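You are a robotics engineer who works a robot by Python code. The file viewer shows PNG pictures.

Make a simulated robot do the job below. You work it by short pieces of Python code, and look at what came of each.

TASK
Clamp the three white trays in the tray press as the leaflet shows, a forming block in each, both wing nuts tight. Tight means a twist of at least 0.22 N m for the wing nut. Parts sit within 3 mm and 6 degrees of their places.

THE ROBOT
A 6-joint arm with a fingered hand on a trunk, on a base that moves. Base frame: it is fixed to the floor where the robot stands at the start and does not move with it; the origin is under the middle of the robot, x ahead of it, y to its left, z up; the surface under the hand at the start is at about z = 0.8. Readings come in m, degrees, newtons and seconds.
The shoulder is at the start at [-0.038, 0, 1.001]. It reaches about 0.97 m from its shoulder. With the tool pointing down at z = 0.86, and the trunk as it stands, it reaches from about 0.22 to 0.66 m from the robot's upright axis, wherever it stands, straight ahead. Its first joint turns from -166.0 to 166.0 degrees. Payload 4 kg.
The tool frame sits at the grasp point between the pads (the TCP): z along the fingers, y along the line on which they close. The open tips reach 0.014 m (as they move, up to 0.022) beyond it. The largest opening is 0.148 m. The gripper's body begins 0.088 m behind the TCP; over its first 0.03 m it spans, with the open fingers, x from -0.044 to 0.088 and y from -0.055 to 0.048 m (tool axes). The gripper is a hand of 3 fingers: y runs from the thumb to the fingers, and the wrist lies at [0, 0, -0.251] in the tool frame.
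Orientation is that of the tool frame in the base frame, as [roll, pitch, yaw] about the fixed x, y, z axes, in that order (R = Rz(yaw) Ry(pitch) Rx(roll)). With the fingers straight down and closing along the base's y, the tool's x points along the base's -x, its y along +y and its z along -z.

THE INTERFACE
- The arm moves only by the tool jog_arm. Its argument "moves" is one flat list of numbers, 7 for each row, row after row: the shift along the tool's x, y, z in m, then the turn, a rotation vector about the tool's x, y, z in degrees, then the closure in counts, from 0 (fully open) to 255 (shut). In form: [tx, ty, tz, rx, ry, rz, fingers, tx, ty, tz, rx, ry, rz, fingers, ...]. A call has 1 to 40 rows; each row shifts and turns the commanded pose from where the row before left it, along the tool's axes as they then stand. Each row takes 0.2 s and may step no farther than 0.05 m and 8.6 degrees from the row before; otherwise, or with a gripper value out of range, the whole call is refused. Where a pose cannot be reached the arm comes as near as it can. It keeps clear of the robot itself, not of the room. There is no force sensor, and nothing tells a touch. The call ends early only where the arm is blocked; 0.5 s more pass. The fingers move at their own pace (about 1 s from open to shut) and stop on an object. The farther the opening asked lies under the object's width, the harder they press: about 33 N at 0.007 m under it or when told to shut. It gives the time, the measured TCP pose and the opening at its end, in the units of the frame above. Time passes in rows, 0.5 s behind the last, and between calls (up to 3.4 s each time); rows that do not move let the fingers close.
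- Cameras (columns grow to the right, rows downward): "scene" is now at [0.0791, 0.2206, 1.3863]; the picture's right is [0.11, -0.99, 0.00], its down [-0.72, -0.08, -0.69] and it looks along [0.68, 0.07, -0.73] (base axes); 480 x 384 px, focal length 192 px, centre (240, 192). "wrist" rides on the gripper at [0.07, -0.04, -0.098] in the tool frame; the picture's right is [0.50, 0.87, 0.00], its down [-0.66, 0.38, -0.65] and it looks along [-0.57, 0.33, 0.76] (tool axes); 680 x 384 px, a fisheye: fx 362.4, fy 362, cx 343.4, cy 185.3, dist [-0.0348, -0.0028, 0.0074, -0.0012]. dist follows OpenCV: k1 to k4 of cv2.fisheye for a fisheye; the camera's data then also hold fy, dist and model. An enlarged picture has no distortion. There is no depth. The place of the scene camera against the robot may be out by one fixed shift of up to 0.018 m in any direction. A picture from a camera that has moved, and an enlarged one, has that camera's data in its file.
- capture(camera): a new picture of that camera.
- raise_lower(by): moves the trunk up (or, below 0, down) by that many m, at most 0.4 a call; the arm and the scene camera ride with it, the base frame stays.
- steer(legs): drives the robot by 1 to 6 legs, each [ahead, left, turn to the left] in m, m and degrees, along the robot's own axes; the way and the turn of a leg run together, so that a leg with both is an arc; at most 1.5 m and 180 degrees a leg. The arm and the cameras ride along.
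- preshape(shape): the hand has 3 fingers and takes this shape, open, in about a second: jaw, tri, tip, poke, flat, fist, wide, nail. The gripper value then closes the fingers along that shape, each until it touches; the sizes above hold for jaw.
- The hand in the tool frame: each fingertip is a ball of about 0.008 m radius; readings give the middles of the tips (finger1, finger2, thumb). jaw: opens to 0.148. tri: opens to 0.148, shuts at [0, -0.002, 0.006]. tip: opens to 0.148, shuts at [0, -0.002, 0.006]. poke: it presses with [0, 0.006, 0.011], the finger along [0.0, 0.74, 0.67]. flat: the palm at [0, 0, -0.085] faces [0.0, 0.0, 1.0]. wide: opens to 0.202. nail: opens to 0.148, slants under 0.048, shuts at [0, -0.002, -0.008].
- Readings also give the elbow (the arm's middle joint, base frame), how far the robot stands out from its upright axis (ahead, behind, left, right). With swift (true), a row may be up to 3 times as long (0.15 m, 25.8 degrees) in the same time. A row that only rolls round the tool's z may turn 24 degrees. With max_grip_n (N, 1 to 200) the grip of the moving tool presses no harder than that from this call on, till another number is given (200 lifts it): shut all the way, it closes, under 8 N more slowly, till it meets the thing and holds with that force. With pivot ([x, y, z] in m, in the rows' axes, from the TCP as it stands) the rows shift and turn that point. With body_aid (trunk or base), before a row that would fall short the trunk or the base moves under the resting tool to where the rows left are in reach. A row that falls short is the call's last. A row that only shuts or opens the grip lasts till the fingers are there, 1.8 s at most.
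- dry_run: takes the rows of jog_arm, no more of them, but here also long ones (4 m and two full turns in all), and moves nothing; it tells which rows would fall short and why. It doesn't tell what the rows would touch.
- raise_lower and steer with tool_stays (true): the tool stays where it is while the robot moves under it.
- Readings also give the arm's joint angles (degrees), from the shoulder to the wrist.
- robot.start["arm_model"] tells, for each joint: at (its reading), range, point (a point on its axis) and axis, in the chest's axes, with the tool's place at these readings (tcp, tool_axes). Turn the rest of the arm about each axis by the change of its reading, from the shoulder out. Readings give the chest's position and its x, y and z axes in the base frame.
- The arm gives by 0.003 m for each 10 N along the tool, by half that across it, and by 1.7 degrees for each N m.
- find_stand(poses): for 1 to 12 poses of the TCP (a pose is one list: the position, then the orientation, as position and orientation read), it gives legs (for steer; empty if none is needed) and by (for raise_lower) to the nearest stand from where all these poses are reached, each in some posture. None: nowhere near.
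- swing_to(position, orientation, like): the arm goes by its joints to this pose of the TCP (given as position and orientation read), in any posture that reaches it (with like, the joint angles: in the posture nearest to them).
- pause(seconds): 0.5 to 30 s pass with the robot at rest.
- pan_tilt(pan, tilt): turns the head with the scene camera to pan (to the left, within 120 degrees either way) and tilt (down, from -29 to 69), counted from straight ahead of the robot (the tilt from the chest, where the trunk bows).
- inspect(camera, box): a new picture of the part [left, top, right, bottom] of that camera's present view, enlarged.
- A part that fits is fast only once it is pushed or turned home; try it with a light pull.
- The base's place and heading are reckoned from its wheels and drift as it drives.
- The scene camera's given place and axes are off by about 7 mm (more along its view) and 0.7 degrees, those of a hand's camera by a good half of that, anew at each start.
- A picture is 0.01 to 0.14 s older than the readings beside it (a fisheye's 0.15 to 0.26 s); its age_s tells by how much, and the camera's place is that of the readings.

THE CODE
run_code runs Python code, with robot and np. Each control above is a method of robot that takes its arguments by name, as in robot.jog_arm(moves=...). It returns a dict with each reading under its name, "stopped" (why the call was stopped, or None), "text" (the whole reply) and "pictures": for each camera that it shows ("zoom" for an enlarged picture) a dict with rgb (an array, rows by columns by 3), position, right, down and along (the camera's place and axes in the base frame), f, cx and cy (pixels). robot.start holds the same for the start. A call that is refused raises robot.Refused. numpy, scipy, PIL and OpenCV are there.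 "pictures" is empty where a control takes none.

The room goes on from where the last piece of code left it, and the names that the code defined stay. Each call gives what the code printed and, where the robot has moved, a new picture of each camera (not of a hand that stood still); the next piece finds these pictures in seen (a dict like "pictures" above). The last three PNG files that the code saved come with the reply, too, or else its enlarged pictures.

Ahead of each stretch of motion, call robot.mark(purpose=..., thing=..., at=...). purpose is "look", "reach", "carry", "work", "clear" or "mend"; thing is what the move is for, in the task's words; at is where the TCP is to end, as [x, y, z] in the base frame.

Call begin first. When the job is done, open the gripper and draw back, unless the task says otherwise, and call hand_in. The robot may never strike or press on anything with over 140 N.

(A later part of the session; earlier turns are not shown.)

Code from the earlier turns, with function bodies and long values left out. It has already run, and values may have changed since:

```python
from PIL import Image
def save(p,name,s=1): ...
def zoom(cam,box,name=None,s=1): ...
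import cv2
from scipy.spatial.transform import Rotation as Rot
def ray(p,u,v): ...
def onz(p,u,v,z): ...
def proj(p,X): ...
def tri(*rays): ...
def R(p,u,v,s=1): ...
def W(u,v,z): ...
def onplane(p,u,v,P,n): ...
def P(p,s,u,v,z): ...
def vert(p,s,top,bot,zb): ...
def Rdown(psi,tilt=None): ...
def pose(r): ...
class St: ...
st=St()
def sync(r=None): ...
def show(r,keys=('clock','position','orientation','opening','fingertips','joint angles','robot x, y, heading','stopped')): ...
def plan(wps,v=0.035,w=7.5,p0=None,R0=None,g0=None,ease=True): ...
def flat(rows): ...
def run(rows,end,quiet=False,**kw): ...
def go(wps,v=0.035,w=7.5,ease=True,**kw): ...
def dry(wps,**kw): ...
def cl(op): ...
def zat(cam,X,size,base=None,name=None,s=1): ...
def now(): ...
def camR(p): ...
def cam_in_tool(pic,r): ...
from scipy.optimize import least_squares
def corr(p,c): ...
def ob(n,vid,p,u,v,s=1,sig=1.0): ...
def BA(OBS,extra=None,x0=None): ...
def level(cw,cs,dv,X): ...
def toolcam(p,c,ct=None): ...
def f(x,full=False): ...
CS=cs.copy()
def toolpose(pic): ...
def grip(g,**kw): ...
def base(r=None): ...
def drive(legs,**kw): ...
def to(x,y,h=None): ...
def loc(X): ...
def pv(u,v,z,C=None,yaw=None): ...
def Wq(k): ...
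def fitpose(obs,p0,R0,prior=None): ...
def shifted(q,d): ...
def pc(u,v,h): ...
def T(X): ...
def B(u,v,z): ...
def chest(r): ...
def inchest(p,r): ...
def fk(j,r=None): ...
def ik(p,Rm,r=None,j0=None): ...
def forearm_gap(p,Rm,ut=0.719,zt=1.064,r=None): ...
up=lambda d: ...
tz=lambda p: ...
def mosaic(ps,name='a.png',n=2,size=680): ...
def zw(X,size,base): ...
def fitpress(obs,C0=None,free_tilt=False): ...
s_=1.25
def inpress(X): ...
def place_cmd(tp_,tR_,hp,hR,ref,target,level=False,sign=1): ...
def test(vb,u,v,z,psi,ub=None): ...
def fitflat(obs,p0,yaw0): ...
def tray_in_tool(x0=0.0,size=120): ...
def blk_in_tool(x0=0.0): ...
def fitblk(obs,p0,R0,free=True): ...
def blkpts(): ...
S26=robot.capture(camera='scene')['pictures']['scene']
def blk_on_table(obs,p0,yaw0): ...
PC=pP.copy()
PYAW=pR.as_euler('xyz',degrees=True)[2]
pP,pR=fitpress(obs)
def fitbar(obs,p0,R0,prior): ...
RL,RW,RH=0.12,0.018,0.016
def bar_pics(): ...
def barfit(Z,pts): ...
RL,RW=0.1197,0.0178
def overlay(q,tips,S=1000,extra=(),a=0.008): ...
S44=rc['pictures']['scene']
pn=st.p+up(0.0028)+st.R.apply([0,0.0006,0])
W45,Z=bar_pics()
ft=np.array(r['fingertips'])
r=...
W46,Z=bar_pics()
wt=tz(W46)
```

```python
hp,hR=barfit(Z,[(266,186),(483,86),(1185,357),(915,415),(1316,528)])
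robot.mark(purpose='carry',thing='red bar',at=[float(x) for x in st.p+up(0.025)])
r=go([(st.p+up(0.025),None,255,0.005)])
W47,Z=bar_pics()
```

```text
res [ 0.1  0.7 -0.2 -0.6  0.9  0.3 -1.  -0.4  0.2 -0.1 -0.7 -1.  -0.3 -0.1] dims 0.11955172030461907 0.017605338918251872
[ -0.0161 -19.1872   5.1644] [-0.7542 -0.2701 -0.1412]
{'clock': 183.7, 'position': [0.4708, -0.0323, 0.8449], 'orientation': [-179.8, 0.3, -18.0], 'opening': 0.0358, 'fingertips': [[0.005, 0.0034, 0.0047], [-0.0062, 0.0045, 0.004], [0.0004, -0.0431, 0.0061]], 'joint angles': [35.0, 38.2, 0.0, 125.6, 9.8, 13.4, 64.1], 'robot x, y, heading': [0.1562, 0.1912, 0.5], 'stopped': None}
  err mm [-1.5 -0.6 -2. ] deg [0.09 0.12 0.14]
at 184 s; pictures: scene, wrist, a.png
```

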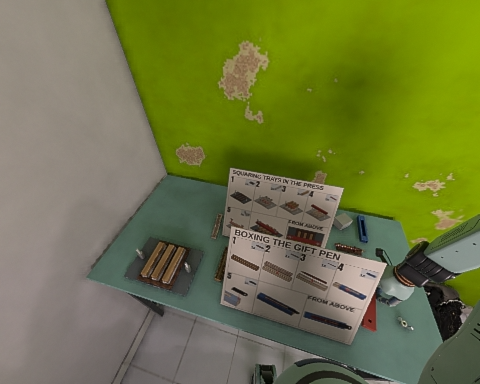

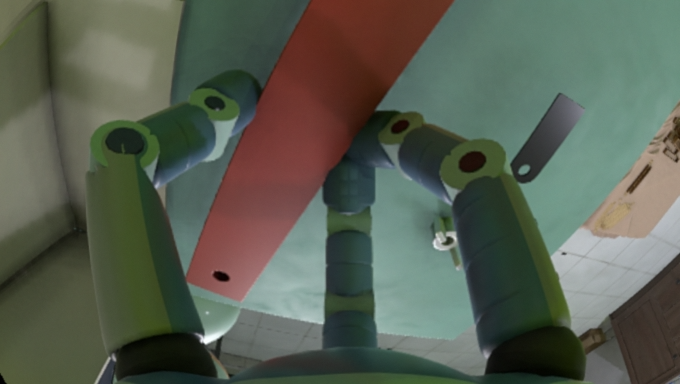

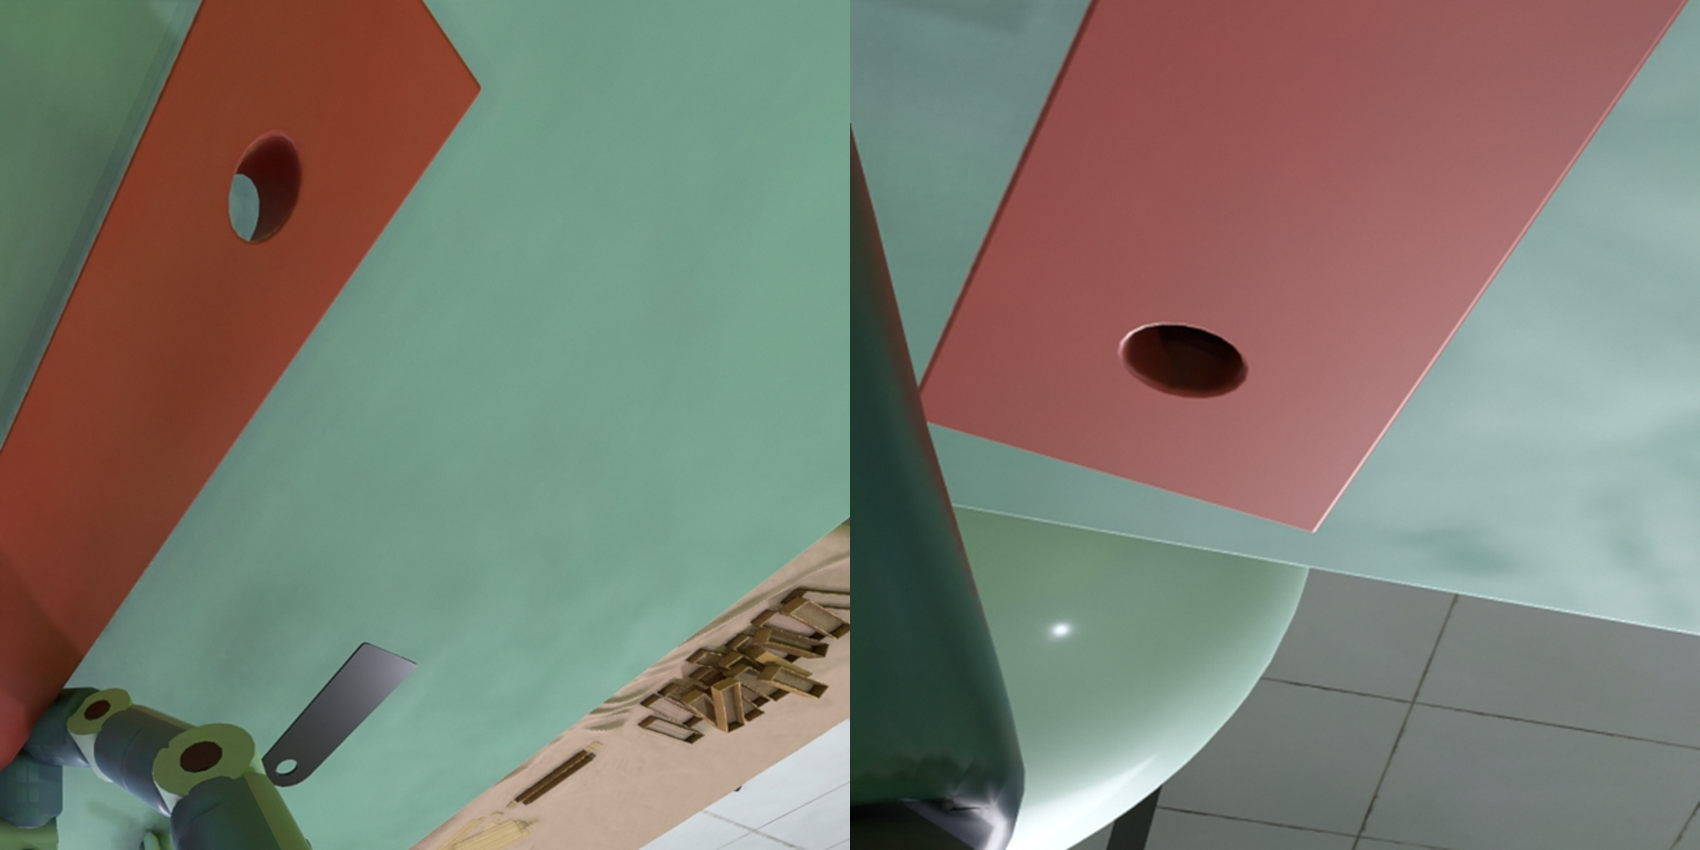

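```python
hp,hR=barfit(Z,[(265,187),(481,88),(1183,360),(913,418),(1313,532)])
print(T(st.p),T(st.p+st.R.apply(hp)),[T(st.p+st.R.apply(hp+hR.apply([s*RL,t*RW,0]))).round(3) for s in(1,-1) for t in (1,-1)])
print(np.degrees(np.arctan2(*st.R.apply([1,0,0])[1::-1])))
print(pP,pR.as_euler('xyz',degrees=True),PC,PYAW)
```

```text
res [ 0.3  0.9 -0.3 -0.7  0.8  0.4 -1.1 -0.4  0.4 -0.1 -0.8 -1.1 -0.3 -0.2] dims 0.11953893703369642 0.017572712195277795
[ -0.0564 -19.2153   5.1615] [-0.9524 -0.4377 -0.1051]
[0.4718 0.0376 0.8469] [0.475  0.0566 0.8418] [array([0.59 , 0.019, 0.841]), array([0.596, 0.054, 0.84 ]), array([0.354, 0.059, 0.843]), array([0.36 , 0.094, 0.843])]
-18.138287449284313
[0.4921 0.7295 0.8029] [ 0.0877  0.0385 -8.1488] [0.4925 0.7292 0.8019] -8.04187680353096
at 184 s; pictures: none, as the robot has not moved
```

```python
w=tz(W47);im=cv2.resize(W47['rgb'].astype(np.uint8),(1360,768),interpolation=cv2.INTER_CUBIC).copy()
for oy,oz,col in [(-0.028,0.012,(255,255,0)),(-0.028,0.04,(0,255,255)),(0.04,0.012,(255,0,255)),(0.045,0.04,(255,255,255)),(-0.04,0.04,(0,255,0))]:
    for sx in (1,-1):
        a=proj(w,[sx*0.1,-0.0192+oy,0.0212+oz])[0];b=proj(w,[sx*0.1,-0.0192+oy,0.0212+oz+0.0325])[0]
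        print(oy,oz,sx,a.round(),b.round())
        cv2.line(im,tuple((a*2).astype(int).tolist()),tuple((b*2).astype(int).tolist()),col,2);cv2.circle(im,tuple((a*2).astype(int).tolist()),6,col,1)
Image.fromarray(im).save('a.png')
Rh=Rdown(PYAW+90)
ph=pv(0.030,0,0.925)-Rh.apply([hp[0],hp[1],0])
wps=[(B(0.472,0.030,0.90),Rdown(-15),255,0.02),(B(0.48,0.015,1.05),Rdown(-8),255),(B(0.52,0.035,1.125),Rdown(0),255),(B(0.555,0.13,1.14),Rdown(14),255),(B(0.53,0.53,1.14),Rdown(64),255),(B(0.47,0.71,1.125),Rh,255),(B(0.44,0.785,1.04),Rh,255),(ph,Rh,255,0.025)]
print(T(ph));dry(wps,v=0.035,w=6)
for p_,R_,*_ in wps: print(ik(np.array(p_),R_))
```

```text
-0.028 0.012 1 [ 374. -150.] [ 368. -135.]
-0.028 0.012 -1 [187. 219.] [202. 182.]
-0.028 0.04 1 [ 368. -137.] [ 364. -126.]
-0.028 0.04 -1 [200. 187.] [214. 156.]
0.04 0.012 1 [527. -45.] [495. -52.]
0.04 0.012 -1 [293. 259.] [298. 220.]
0.045 0.04 1 [507. -45.] [482. -50.]
0.045 0.04 -1 [304. 228.] [307. 195.]
-0.04 0.04 1 [ 343. -149.] [ 342. -136.]
-0.04 0.04 -1 [183. 180.] [198. 149.]
[0.4299 0.7937 0.925 ]
39 every row is in reach
fingertips at the last pose, as now bent (base frame): [[0.545, 0.727, 0.919], [0.544, 0.716, 0.92], [0.498, 0.729, 0.918]]
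(array([ 36.2127,  30.0922,   0.    , 126.1603,   6.4944,  20.7141,  63.3245]), np.float64(2.4333561370301737e-13))
(array([ 38.4571,  12.5631,   0.    , 119.4955,   3.4193,  44.9294,  57.738 ]), np.float64(4.042156127400046e-14))
(array([ 33.8619,   9.7356,   0.    , 108.6743,   2.5394,  58.3686,  55.4201]), np.float64(3.4215728860155682e-12))
(array([ 20.2371,   9.1464,   0.    , 106.2194,   1.5314,  60.978 ,  55.616 ]), np.float64(1.274698554613548e-10))
(array([-29.9553,  20.5429,   0.    ,  89.8606,  -2.1302,  66.2293,  57.3105]), np.float64(3.202087804595211e-11))
(array([-47.1822,  36.5053,   0.    ,  66.8844,  -2.9761,  73.9762,  56.534 ]), np.float64(3.56881786007559e-10))
(array([-52.6873,  49.4724,   0.    ,  57.6049,  -3.2881,  70.5841,  62.3131]), np.float64(2.5238855515891826e-11))
(array([-53.2825,  57.8576,   0.    ,  60.9236,  -3.6494,  58.9343,  63.6993]), np.float64(1.6835871766968556e-10))
at 184 s; pictures: scene, wrist, a.png
```

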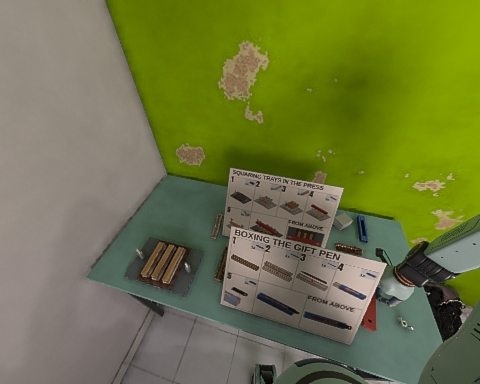

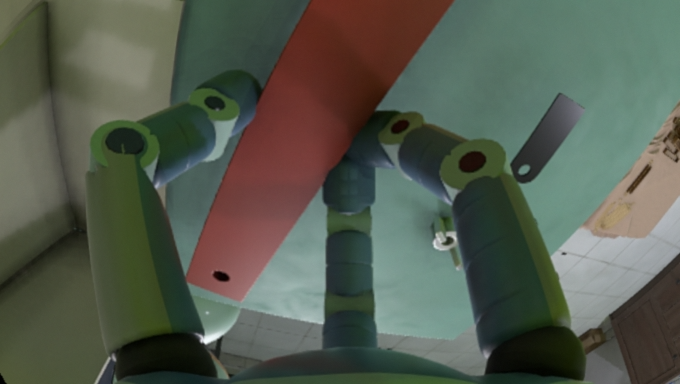

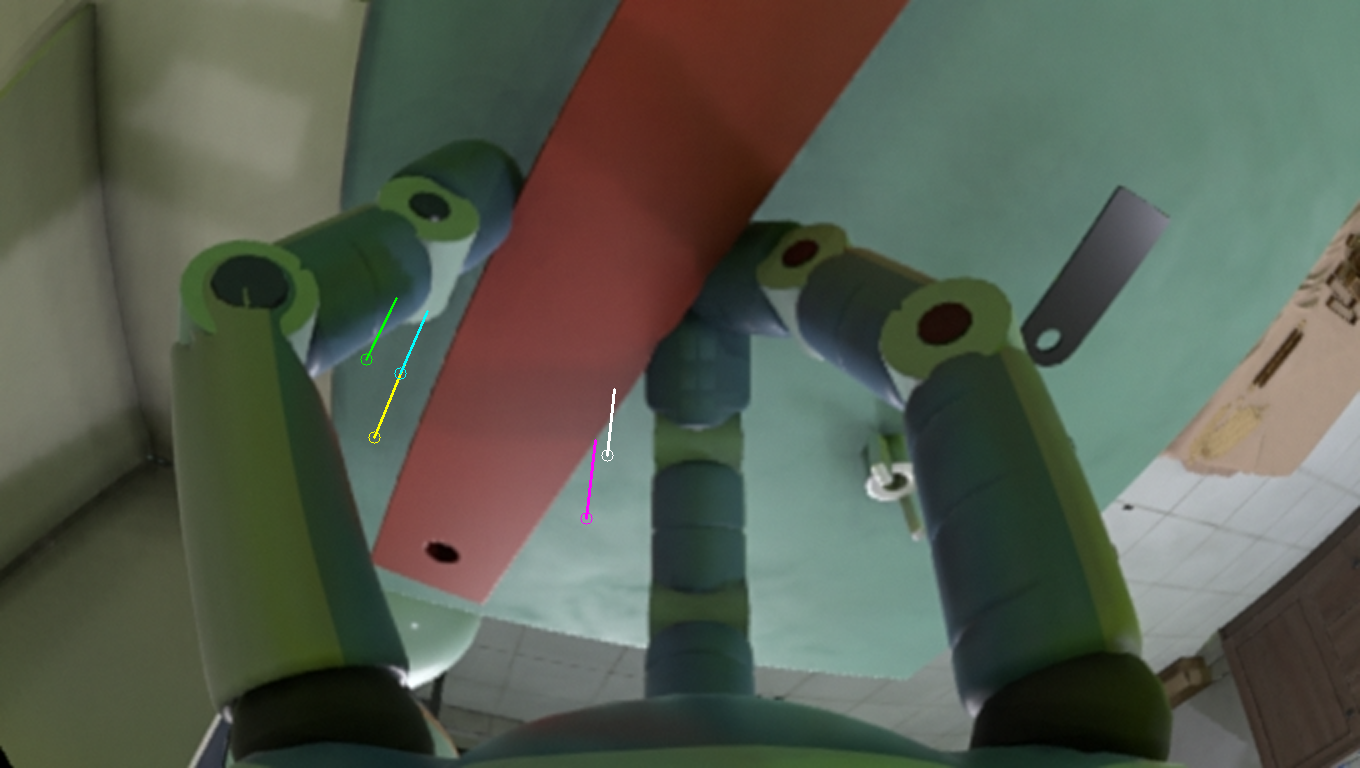

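```python
ph=pv(0.027,0,0.909)-Rh.apply([hp[0],hp[1],0])
wps[-1]=(ph,Rh,255,0.026)
rows,end=plan(wps,v=0.036,w=6);print(len(rows))
robot.mark(purpose='carry',thing='red bar',at=[float(x) for x in ph])
r=run(rows,end)
W48,Z=bar_pics()
Image.fromarray(W48['rgb'].astype(np.uint8)).resize((1360,768),Image.BICUBIC).save('b.png')
```

```text
38
{'clock': 191.7, 'position': [0.5384, 0.7218, 0.9077], 'orientation': [180.0, 0.2, 82.1], 'opening': 0.0358, 'fingertips': [[0.005, 0.0034, 0.0047], [-0.0062, 0.0045, 0.004], [0.0004, -0.0431, 0.0061]], 'joint angles': [-53.4, 59.4, 0.0, 61.0, -3.8, 57.5, 63.9], 'robot x, y, heading': [0.1562, 0.1913, 0.5], 'stopped': None}
  err mm [ 0.2 -1.  -1.3] deg [-0.2   0.03  0.14]
at 192 s; pictures: scene, wrist, a.png, b.png
```

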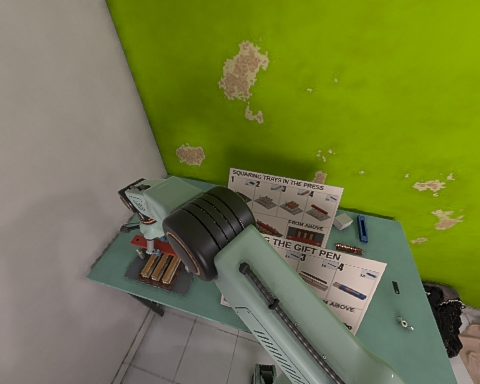

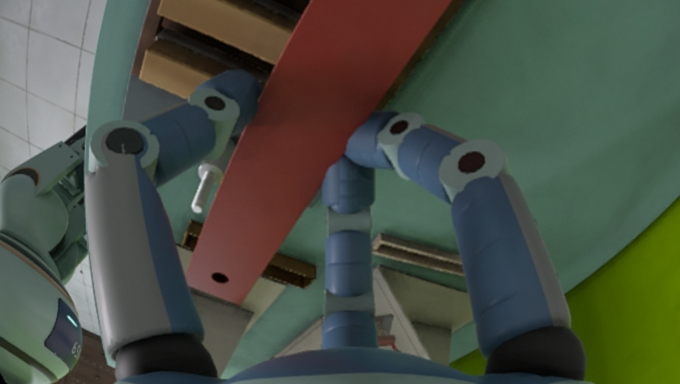

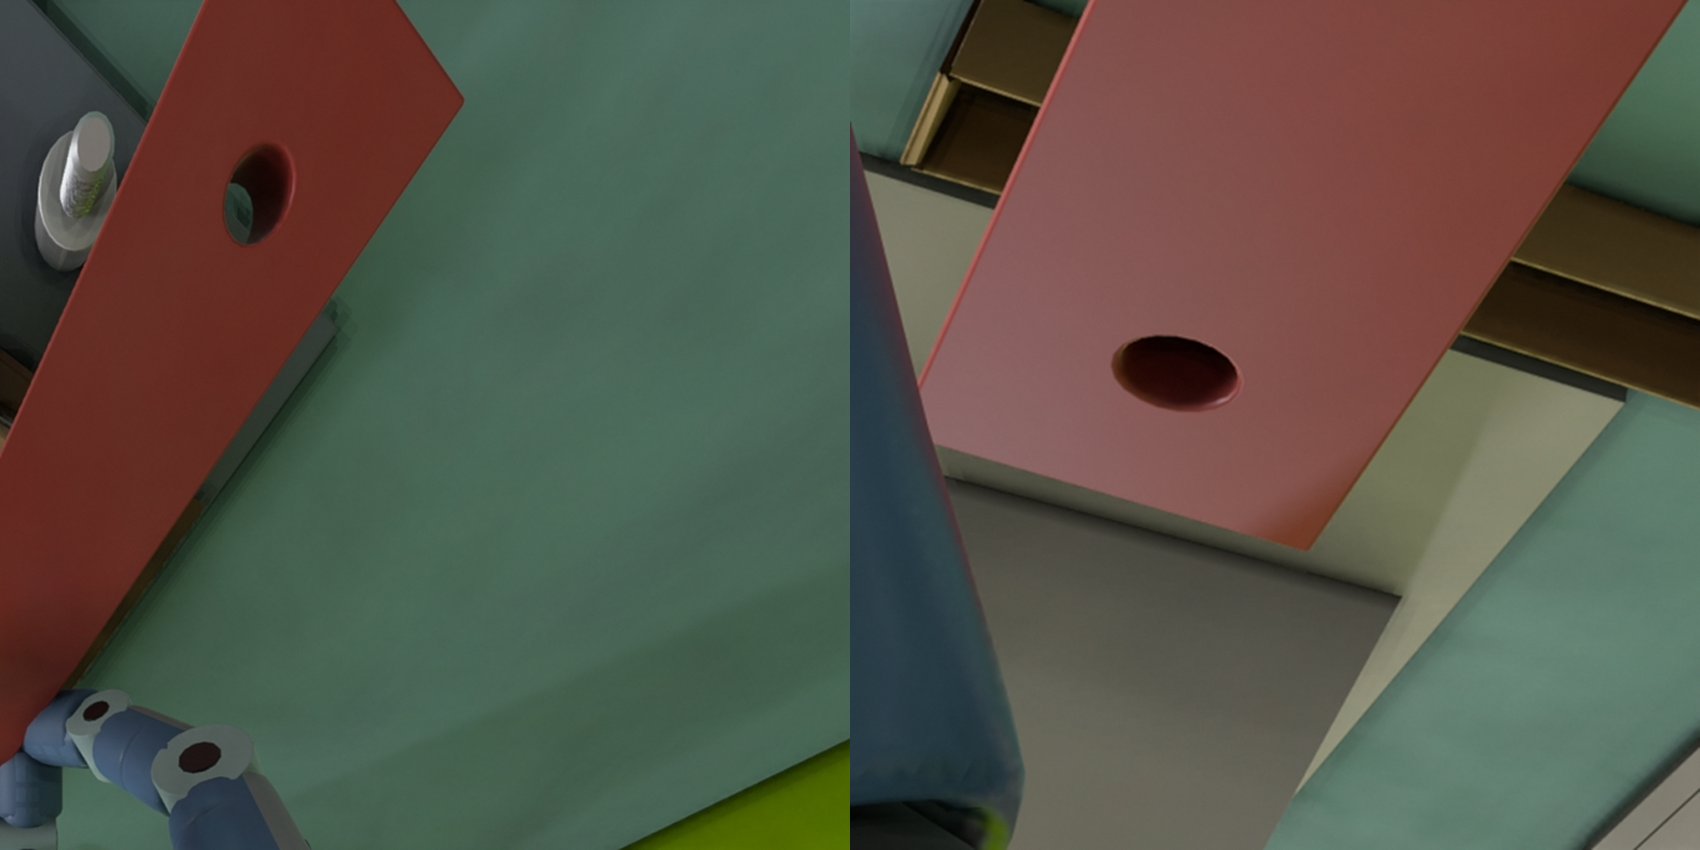

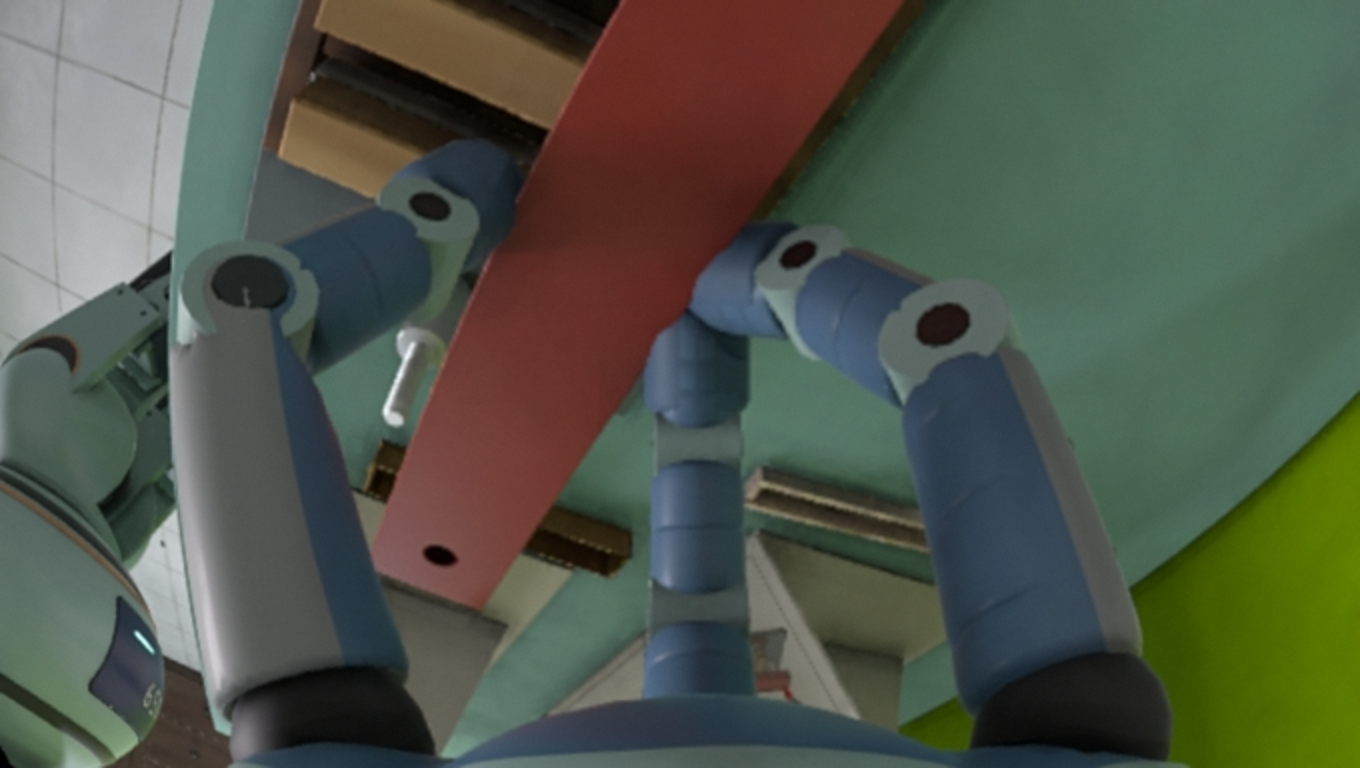

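```python
wt=tz(W48)
Za=zoom('wrist',[330,0,680,2]);Zb=zw([-0.1,-0.035,0.03],130,wt);Zc=zoom('wrist',[140,0,480,2]);Zd=zw([-0.1,-0.008,0.006],114,wt)
print([z['rgb'].shape for z in (Za,Zb,Zc,Zd)])
def crop(q,box,k=4,gam=0.75):
    l,t,r_,b=box;im=q['rgb'].astype(np.uint8)[t:b,l:r_];im=cv2.resize(im,None,fx=k,fy=k,interpolation=cv2.INTER_CUBIC)
    p=dict(q);p['rgb']=np.clip(255*(im/255.)**gam,0,255).astype(np.uint8);p['f']=q['f']*k
    p['cx']=(q['cx']-l)*k;p['cy']=(q['cy']-t)*k
    if 'fy' in p and p['fy']: p['fy']=q['fy']*k
    return p
print({k:v for k,v in Za.items() if k!='rgb'})
Ca=crop(Za,(0,40,400,240),4);Image.fromarray(Ca['rgb']).save('a.png')
mosaic([Zb,Zc],'b.png',size=850)
```

```text
[(680, 680, 3), (680, 680, 3), (680, 680, 3), (680, 680, 3)]
{'position': array([0.5074, 0.7984, 1.006 ]), 'right': array([ 0.9269,  0.3753, -0.002 ]), 'down': array([ 0.2839, -0.6977,  0.6578]), 'along': array([ 0.2455, -0.6103, -0.7532]), 'f': 386.2, 'cx': 15.7, 'cy': 631.2, 'age_s': 0.238}
at 192 s; pictures: a.png, b.png
```

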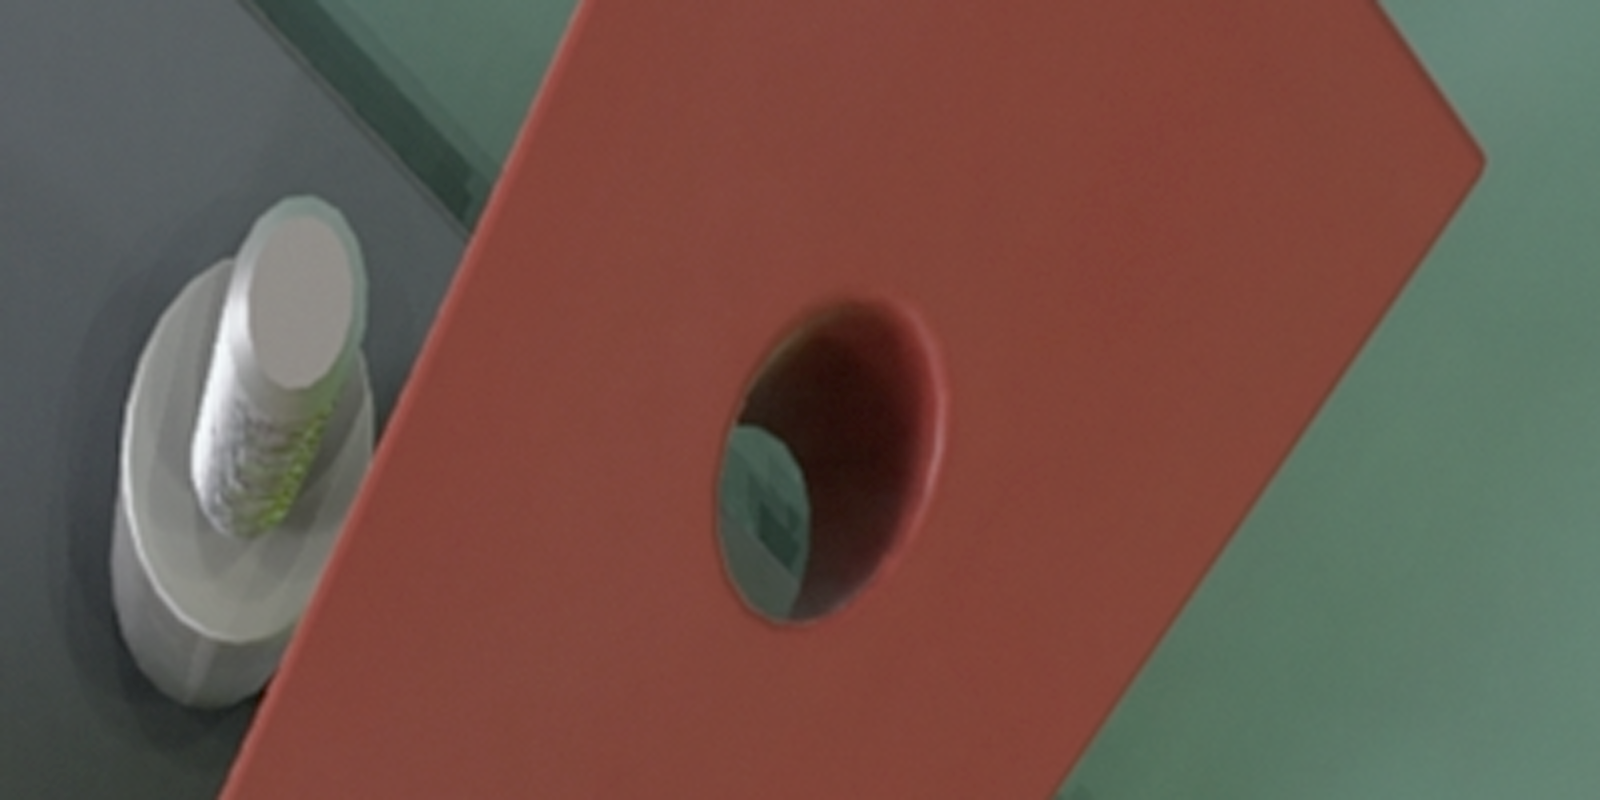

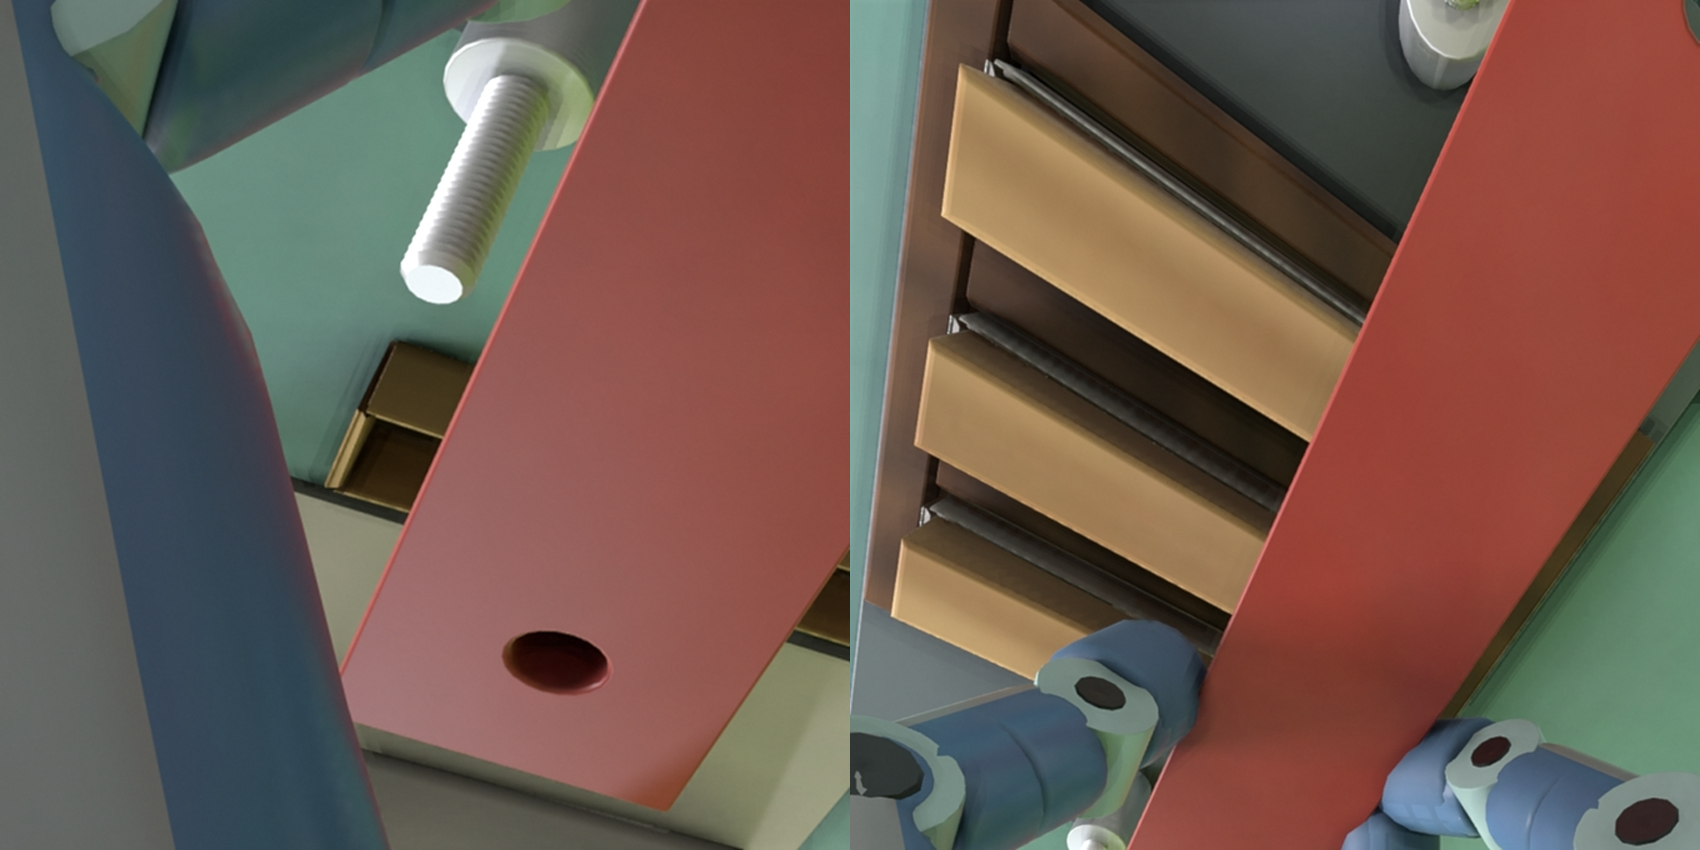

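```python
def fitgen(pts,lines,p0,R0,prior=None,verbose=True):
    """pts: (pic,scale,u,v,model m,sigma); lines: (pic,scale,u,v,A,B,sigma)"""
    def f(x):
        Rr=Rot.from_rotvec(x[3:])*R0;p=p0+x[:3];r=[]
        for q,s,u,v,m,sg in pts: r+=list((proj(q,p+Rr.apply(m))[0]-[u/s,v/s])/sg)
        for q,s,u,v,A,Bb,sg in lines:
            a,b=proj(q,p+Rr.apply([A,Bb]));t=(b-a)/np.linalg.norm(b-a);d=np.array([u/s,v/s])-a;r.append((t[0]*d[1]-t[1]*d[0])/sg)
        if prior is not None: r+=list(x/np.array(prior))
        return np.array(r)
    s=least_squares(f,np.zeros(6),x_scale=1e-3)
    if verbose: print('res',np.round(s.fun,1))
    return p0+s.x[:3],Rot.from_rotvec(s.x[3:])*R0
ca,zb,zc=tz(Ca),tz(Zb),tz(Zc)
Lm=([-RL,-RW,0],[RL,-RW,0]);Lp=([-RL,RW,0],[RL,RW,0])
hp,hR=fitgen([(ca,1,832,458,[0.1,0,0],3),(ca,1,1488,159,[RL,RW,0],3),(zb,s_,557,662,[-0.1,0,0],1),(zb,s_,667,811,[-RL,RW,0],1.5)],
 [(ca,1,581,0,*Lm,3),(ca,1,218,800,*Lm,3),(ca,1,1058,797,*Lp,3),(zb,s_,640,0,*Lm,1.5),(zb,s_,341,668,*Lm,1.5),(zb,s_,850,548,*Lp,1.5),(ca,1,1378,0,[RL,-RW,0],[RL,RW,0],3),(zb,s_,356,722,[-RL,-RW,0],[-RL,RW,0],1.5)],hp,hR)
print('bar',hp*1e3,hR.as_euler('xyz',degrees=True))
tp_,tR_=pose(st.last)
p0=tR_.inv().apply(pP-tp_);R0=tR_.inv()*pR
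mm=lambda *a: np.array(a)*1e-3
qP,qR=fitgen([(ca,1,301,301,mm(0,100,64.5),2),(ca,1,248,448,mm(0,100,32),4),(zb,s_,434,284,mm(0,-100,64.5),1),(zb,s_,519,94,mm(0,-100,32),2),(zc,s_,864-850,600,mm(-79.5,-67.4,9),1.5)],[],p0,R0,prior=[0.01,0.01,0.01,0.004,0.004,0.05])
print('press in base',tp_+tR_.apply(qP),(tR_*qR).as_euler('xyz',degrees=True))
for sx in (1,-1):
    for z in (0,RH):
        print(sx,z,np.round(qR.inv().apply(hp+hR.apply([sx*0.1,0,z])-qP)*1e3,2))
for u,v in [(960,65),(942,217),(930,339),(916,445),(901,540),(892,616)]:
    o,d=ray(zc,(u-850)/s_,v/s_);o=qR.inv().apply(o-qP);d=qR.inv().apply(d);print(np.round((o+d*(0.0308-o[2])/d[2])*1e3,1))
```

```text
res [-1.3  1.   0.6 -0.3 -0.2 -0.2 -0.2  0.1 -0.6 -1.1  2.2 -1.3  0.   1.   0.8 -0.4]
bar [  0.1435 -19.305    6.0789] [-1.0134 -1.7144  0.077 ]
res [ 0.  -0.6 -0.1  1.8 -0.1  0.   0.2 -0.2 -0.   0.  -0.1  0.3  0.2  0.6  0.8 -0. ]
press in base [0.4951 0.7276 0.801 ] [ 0.2693  0.1851 -8.045 ]
1 0 [ 23.97 100.82  96.84]
1 0.016 [ 24.31 100.21  80.86]
-1 0 [ 24.19 -99.03 104.46]
-1 0.016 [ 24.52 -99.64  88.48]
[-65.3  51.3  30.8]
[-65.   30.2  30.8]
[-64.2  10.2  30.8]
[-64.  -10.8  30.8]
[-64.4 -33.1  30.8]
[-64.  -53.4  30.8]
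at 192 s; pictures: none, as the robot has not moved
```

```python
def rel_cmd(hp,hR,dp,dR):
    """command that brings the held part from (hp,hR) to (dp,dR), all in the present tool frame"""
    D=dR*hR.inv();t=dp-D.apply(hp);print('tool shift',np.round(t*1e3,2),'turn',np.round(np.degrees(D.as_rotvec()),2))
    return st.p+st.R.apply(t),st.R*D
RB=Rot.from_matrix(np.array([[0,1,0],[1,0,0],[0,0,-1.]]).T)
pn,Rn=rel_cmd(hp,hR,qP+qR.apply(mm(0,0,67.3+16)),qR*RB)
robot.mark(purpose='carry',thing='red bar',at=[float(x) for x in pn])
r=go([(pn+up(0.005),Rn,255,0.009),(pn,Rn,255,0.004)],w=1.2)
W49=robot.capture(camera='wrist')['pictures']['wrist'];wt=tz(W49)
Za=zoom('wrist',[330,0,680,2]);Zb=zw([-0.1,-0.035,0.03],130,wt);Zc=zoom('wrist',[140,0,480,2])
Ca=crop(Za,(0,40,400,240),4);Image.fromarray(Ca['rgb']).save('a.png')
mosaic([Zb,Zc],'b.png',size=850)
Sq=zat('scene',PC+up(0.05),84,corr(S26,CS),'c.png',3)
```

```text
tool shift [ -0.94 -24.02  17.69] turn [1.19 2.19 0.08]
{'clock': 193.2, 'position': [0.5149, 0.7249, 0.8905], 'orientation': [-178.7, -1.9, 81.9], 'opening': 0.0358, 'fingertips': [[0.005, 0.0034, 0.0047], [-0.0062, 0.0045, 0.004], [0.0004, -0.0431, 0.0061]], 'joint angles': [-54.5, 58.1, 0.0, 67.1, -1.5, 51.4, 63.8], 'robot x, y, heading': [0.1562, 0.1912, 0.5], 'stopped': None}
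  err mm [ 0.6 -0.4 -0.8] deg [-0.27  0.14  0.05]
at 193 s; pictures: scene, wrist, a.png, b.png, c.png
```

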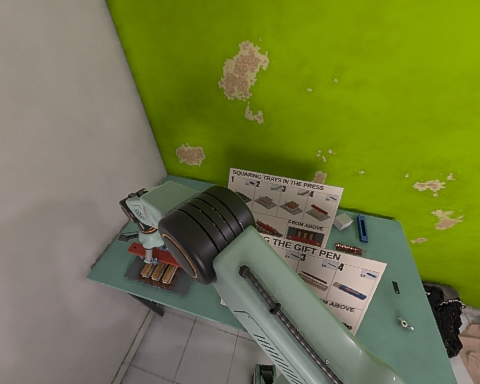

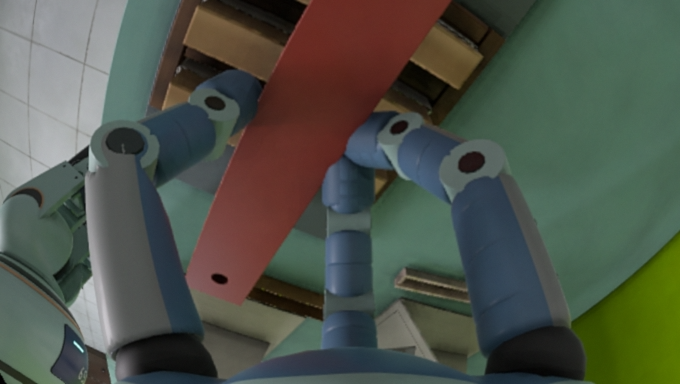

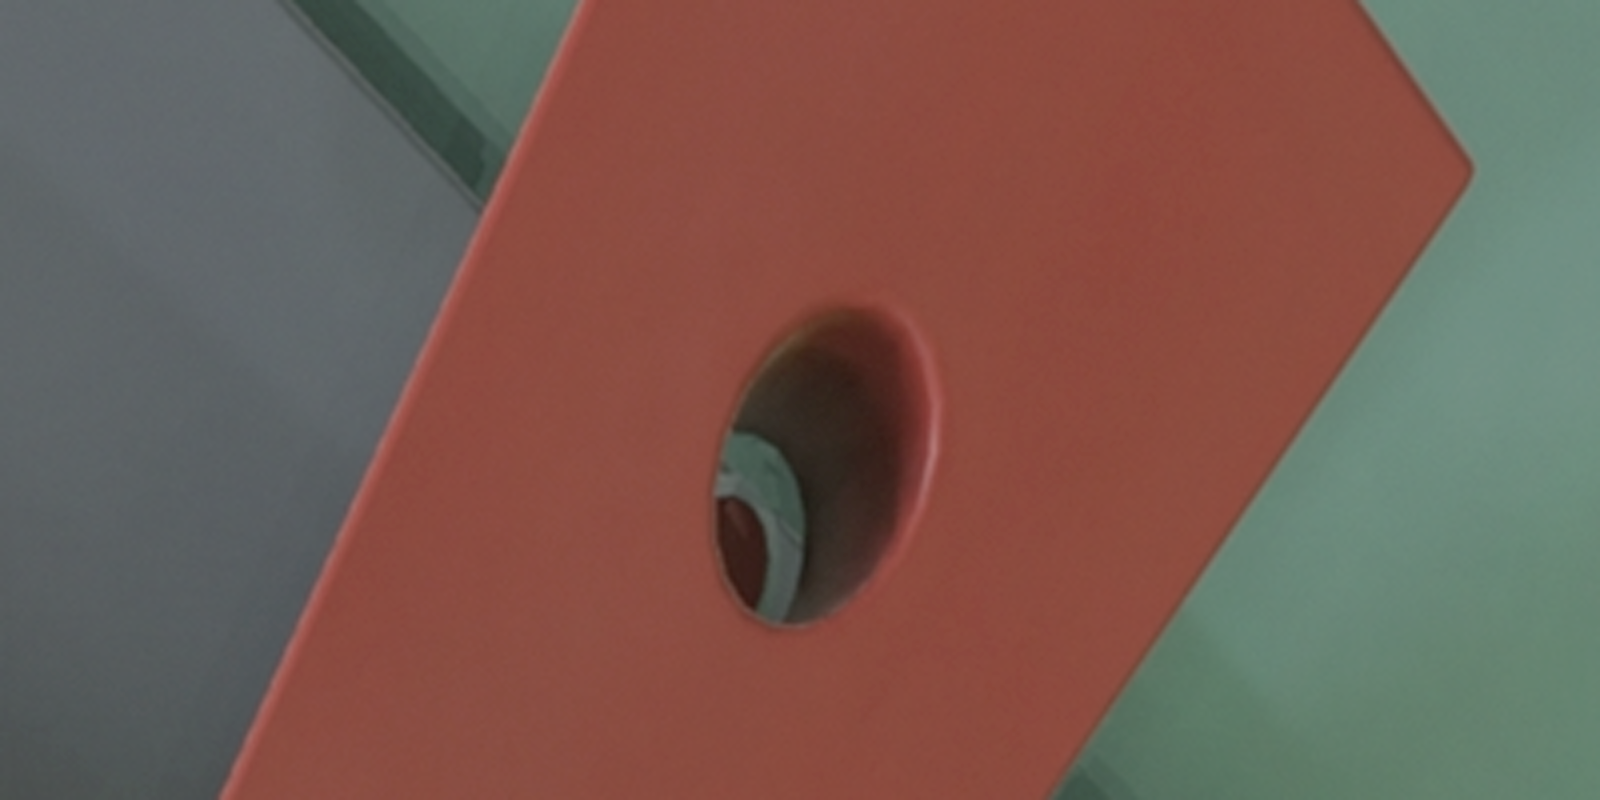

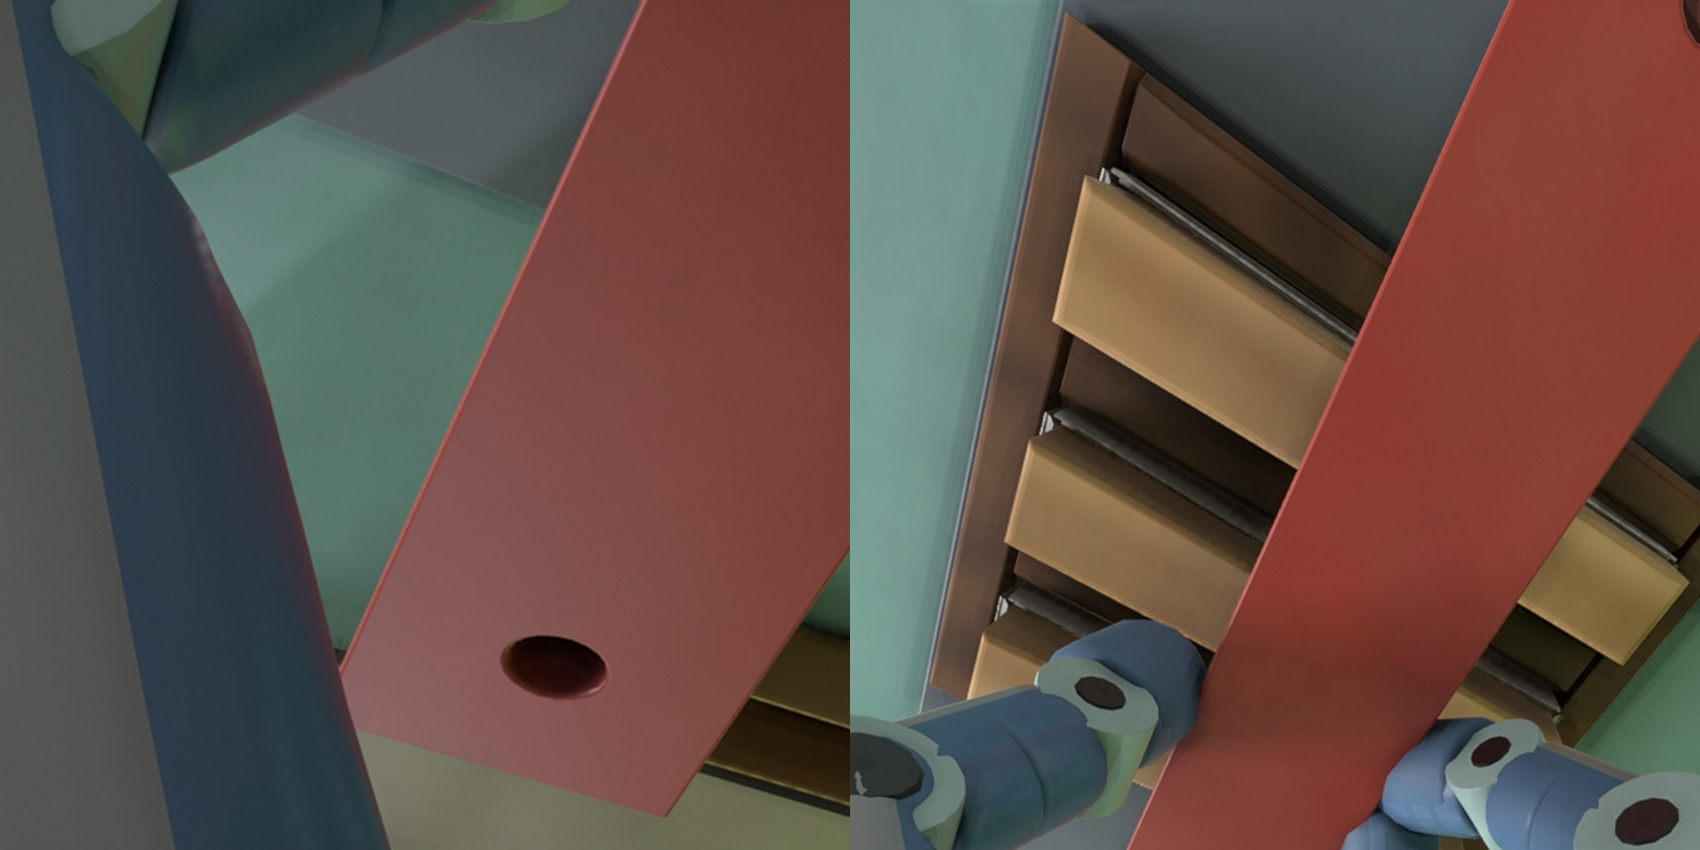

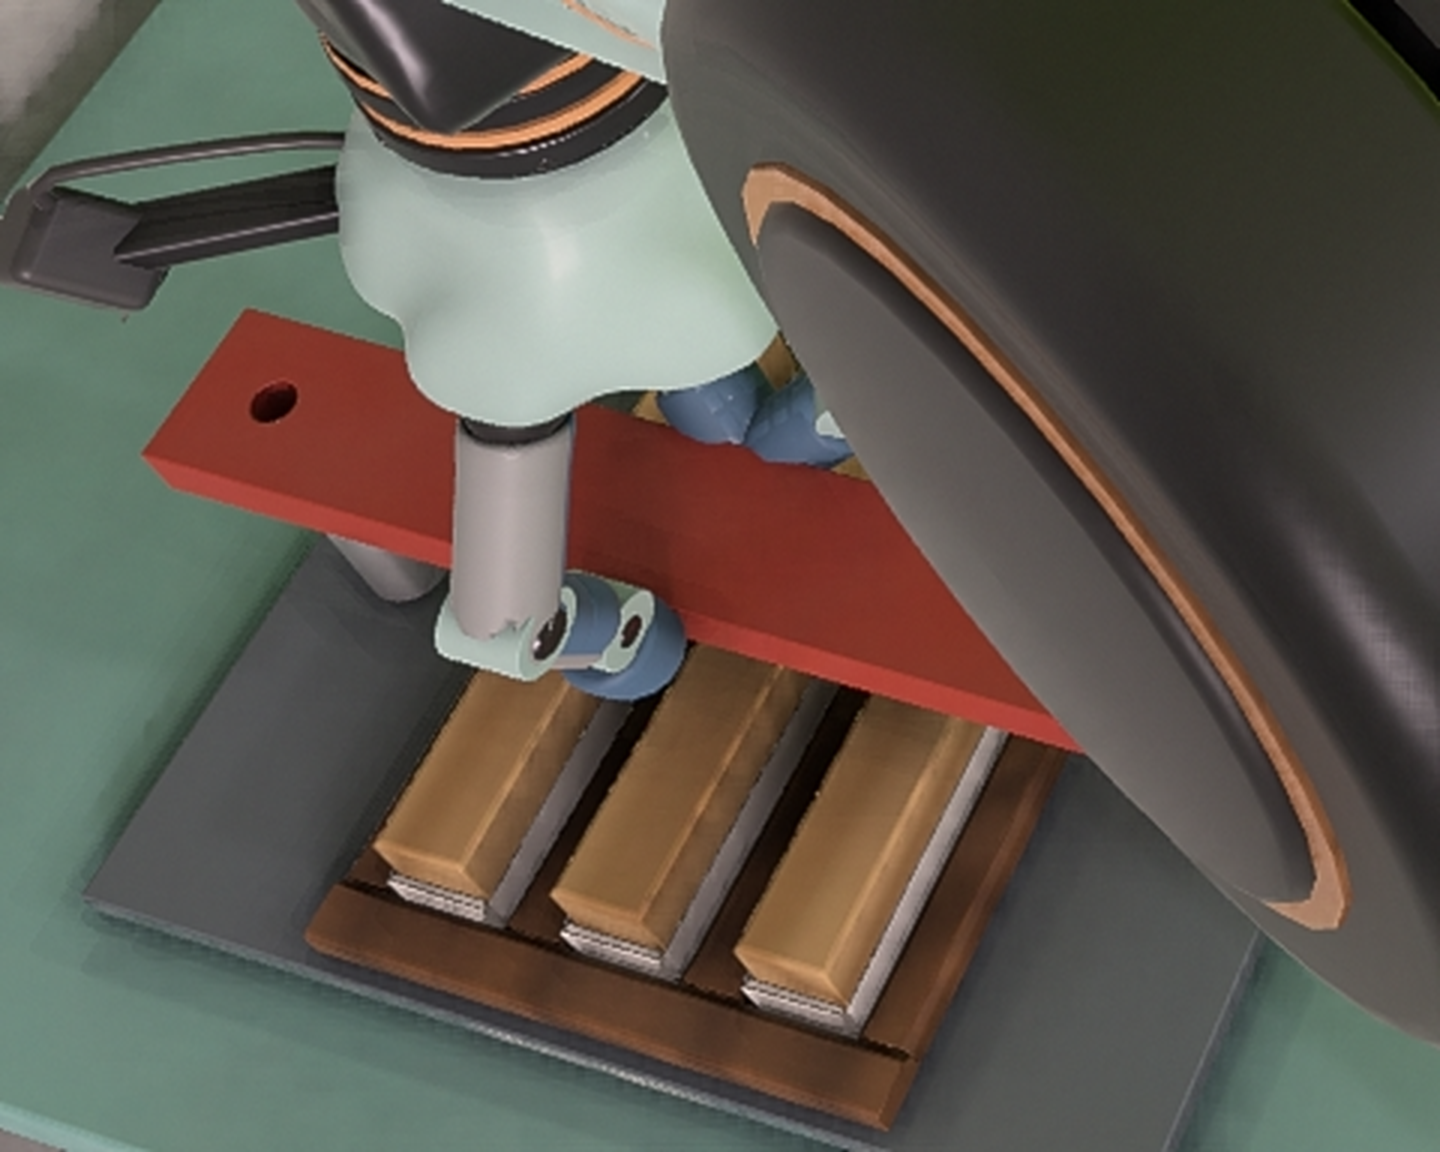

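```python
ca,zb,zc=tz(Ca),tz(Zb),tz(Zc)
hp,hR=fitgen([(ca,1,827,463,[0.1,0,0],3),(ca,1,1475,170,[RL,RW,0],3),(zb,s_,555,667,[-0.1,0,0],1),(zb,s_,665,817,[-RL,RW,0],1.5)],
 [(ca,1,582,0,*Lm,3),(ca,1,219,800,*Lm,3),(ca,1,1050,797,*Lp,3),(zb,s_,640,0,*Lm,1.5),(zb,s_,341,668,*Lm,1.5),(zb,s_,850,548,*Lp,1.5),(ca,1,1356,0,[RL,-RW,0],[RL,RW,0],3),(zb,s_,357,729,[-RL,-RW,0],[-RL,RW,0],1.5)],hp,hR)
print('bar',hp*1e3,hR.as_euler('xyz',degrees=True))
tp1,tR1=pose(st.last)
p0=tR1.inv().apply(tp_+tR_.apply(qP)-tp1);R0=tR1.inv()*tR_*qR
blk=[mm(-65.3,51.3,30.8),mm(-65,30.2,30.8),mm(-64.2,10.2,30.8),mm(-64,-10.8,30.8),mm(-64.4,-33.1,30.8)]
pts=[(zc,s_,u-850,v,m,1.5) for (u,v),m in zip([(1086,176),(1053,321),(1030,438),(1005,542),(984,632)],blk)]+[(zc,s_,930-850,683,mm(-79.5,-67.4,9),1.5),(zc,s_,1066-850,14,mm(-79.5,67.4,9),3)]
qP1,qR1=fitgen(pts,[],p0,R0,prior=[0.002,0.002,0.002,0.003,0.003,0.003])
for nm,(a,b) in dict(odo=(p0,R0),fit=(qP1,qR1)).items():
  for sx in (1,-1):
    print(nm,sx,np.round(b.inv().apply(hp+hR.apply([sx*0.1,0,RH])-a)*1e3,2))
def circ(im,q,c,Rr,rad,col,s=1):
    pts=np.array([proj(q,c+Rr.apply([rad*np.cos(k),rad*np.sin(k),0]))[0]*s for k in np.linspace(0,2*np.pi,50)])
    cv2.polylines(im,[(pts*16).astype(np.int32)],True,col,1,cv2.LINE_AA,4)
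C2=crop(Za,(165,100,250,210),9);c2=tz(C2);im=C2['rgb'].copy()
circ(im,c2,qP1+qR1.apply(mm(0,100,64.5)),qR1,0.00315,(255,255,0));circ(im,c2,qP1+qR1.apply(mm(0,100,63.6)),qR1,0.004,(255,255,0))
circ(im,c2,hp+hR.apply([0.1,0,RH]),hR,0.0047,(0,255,255));circ(im,c2,hp+hR.apply([0.1,0,0]),hR,0.005,(0,255,255))
Image.fromarray(np.concatenate([C2['rgb'],im],1)).save('a.png')
```

```text
res [-1.3  1.   0.2 -0.6 -0.3 -0.3 -0.2  0.  -0.6 -1.   1.4 -1.2  0.3  0.5  0.8 -0.6]
bar [  0.1956 -19.3054   6.1752] [-0.9574 -2.1113  0.1092]
res [-0.6  0.  -0.2  0.2 -0.   0.1  0.8 -0.8 -0.8 -0.1  0.8  0.4  0.4  0.2  0.4  0.2 -1.1  0.3 -0.1  0.5]
odo 1 [  0.46 100.79  66.89]
odo -1 [  0.05 -99.2   68.57]
fit 1 [ -0.14 100.03  64.74]
fit -1 [ -0.27 -99.96  66.38]
at 193 s; pictures: a.png
```

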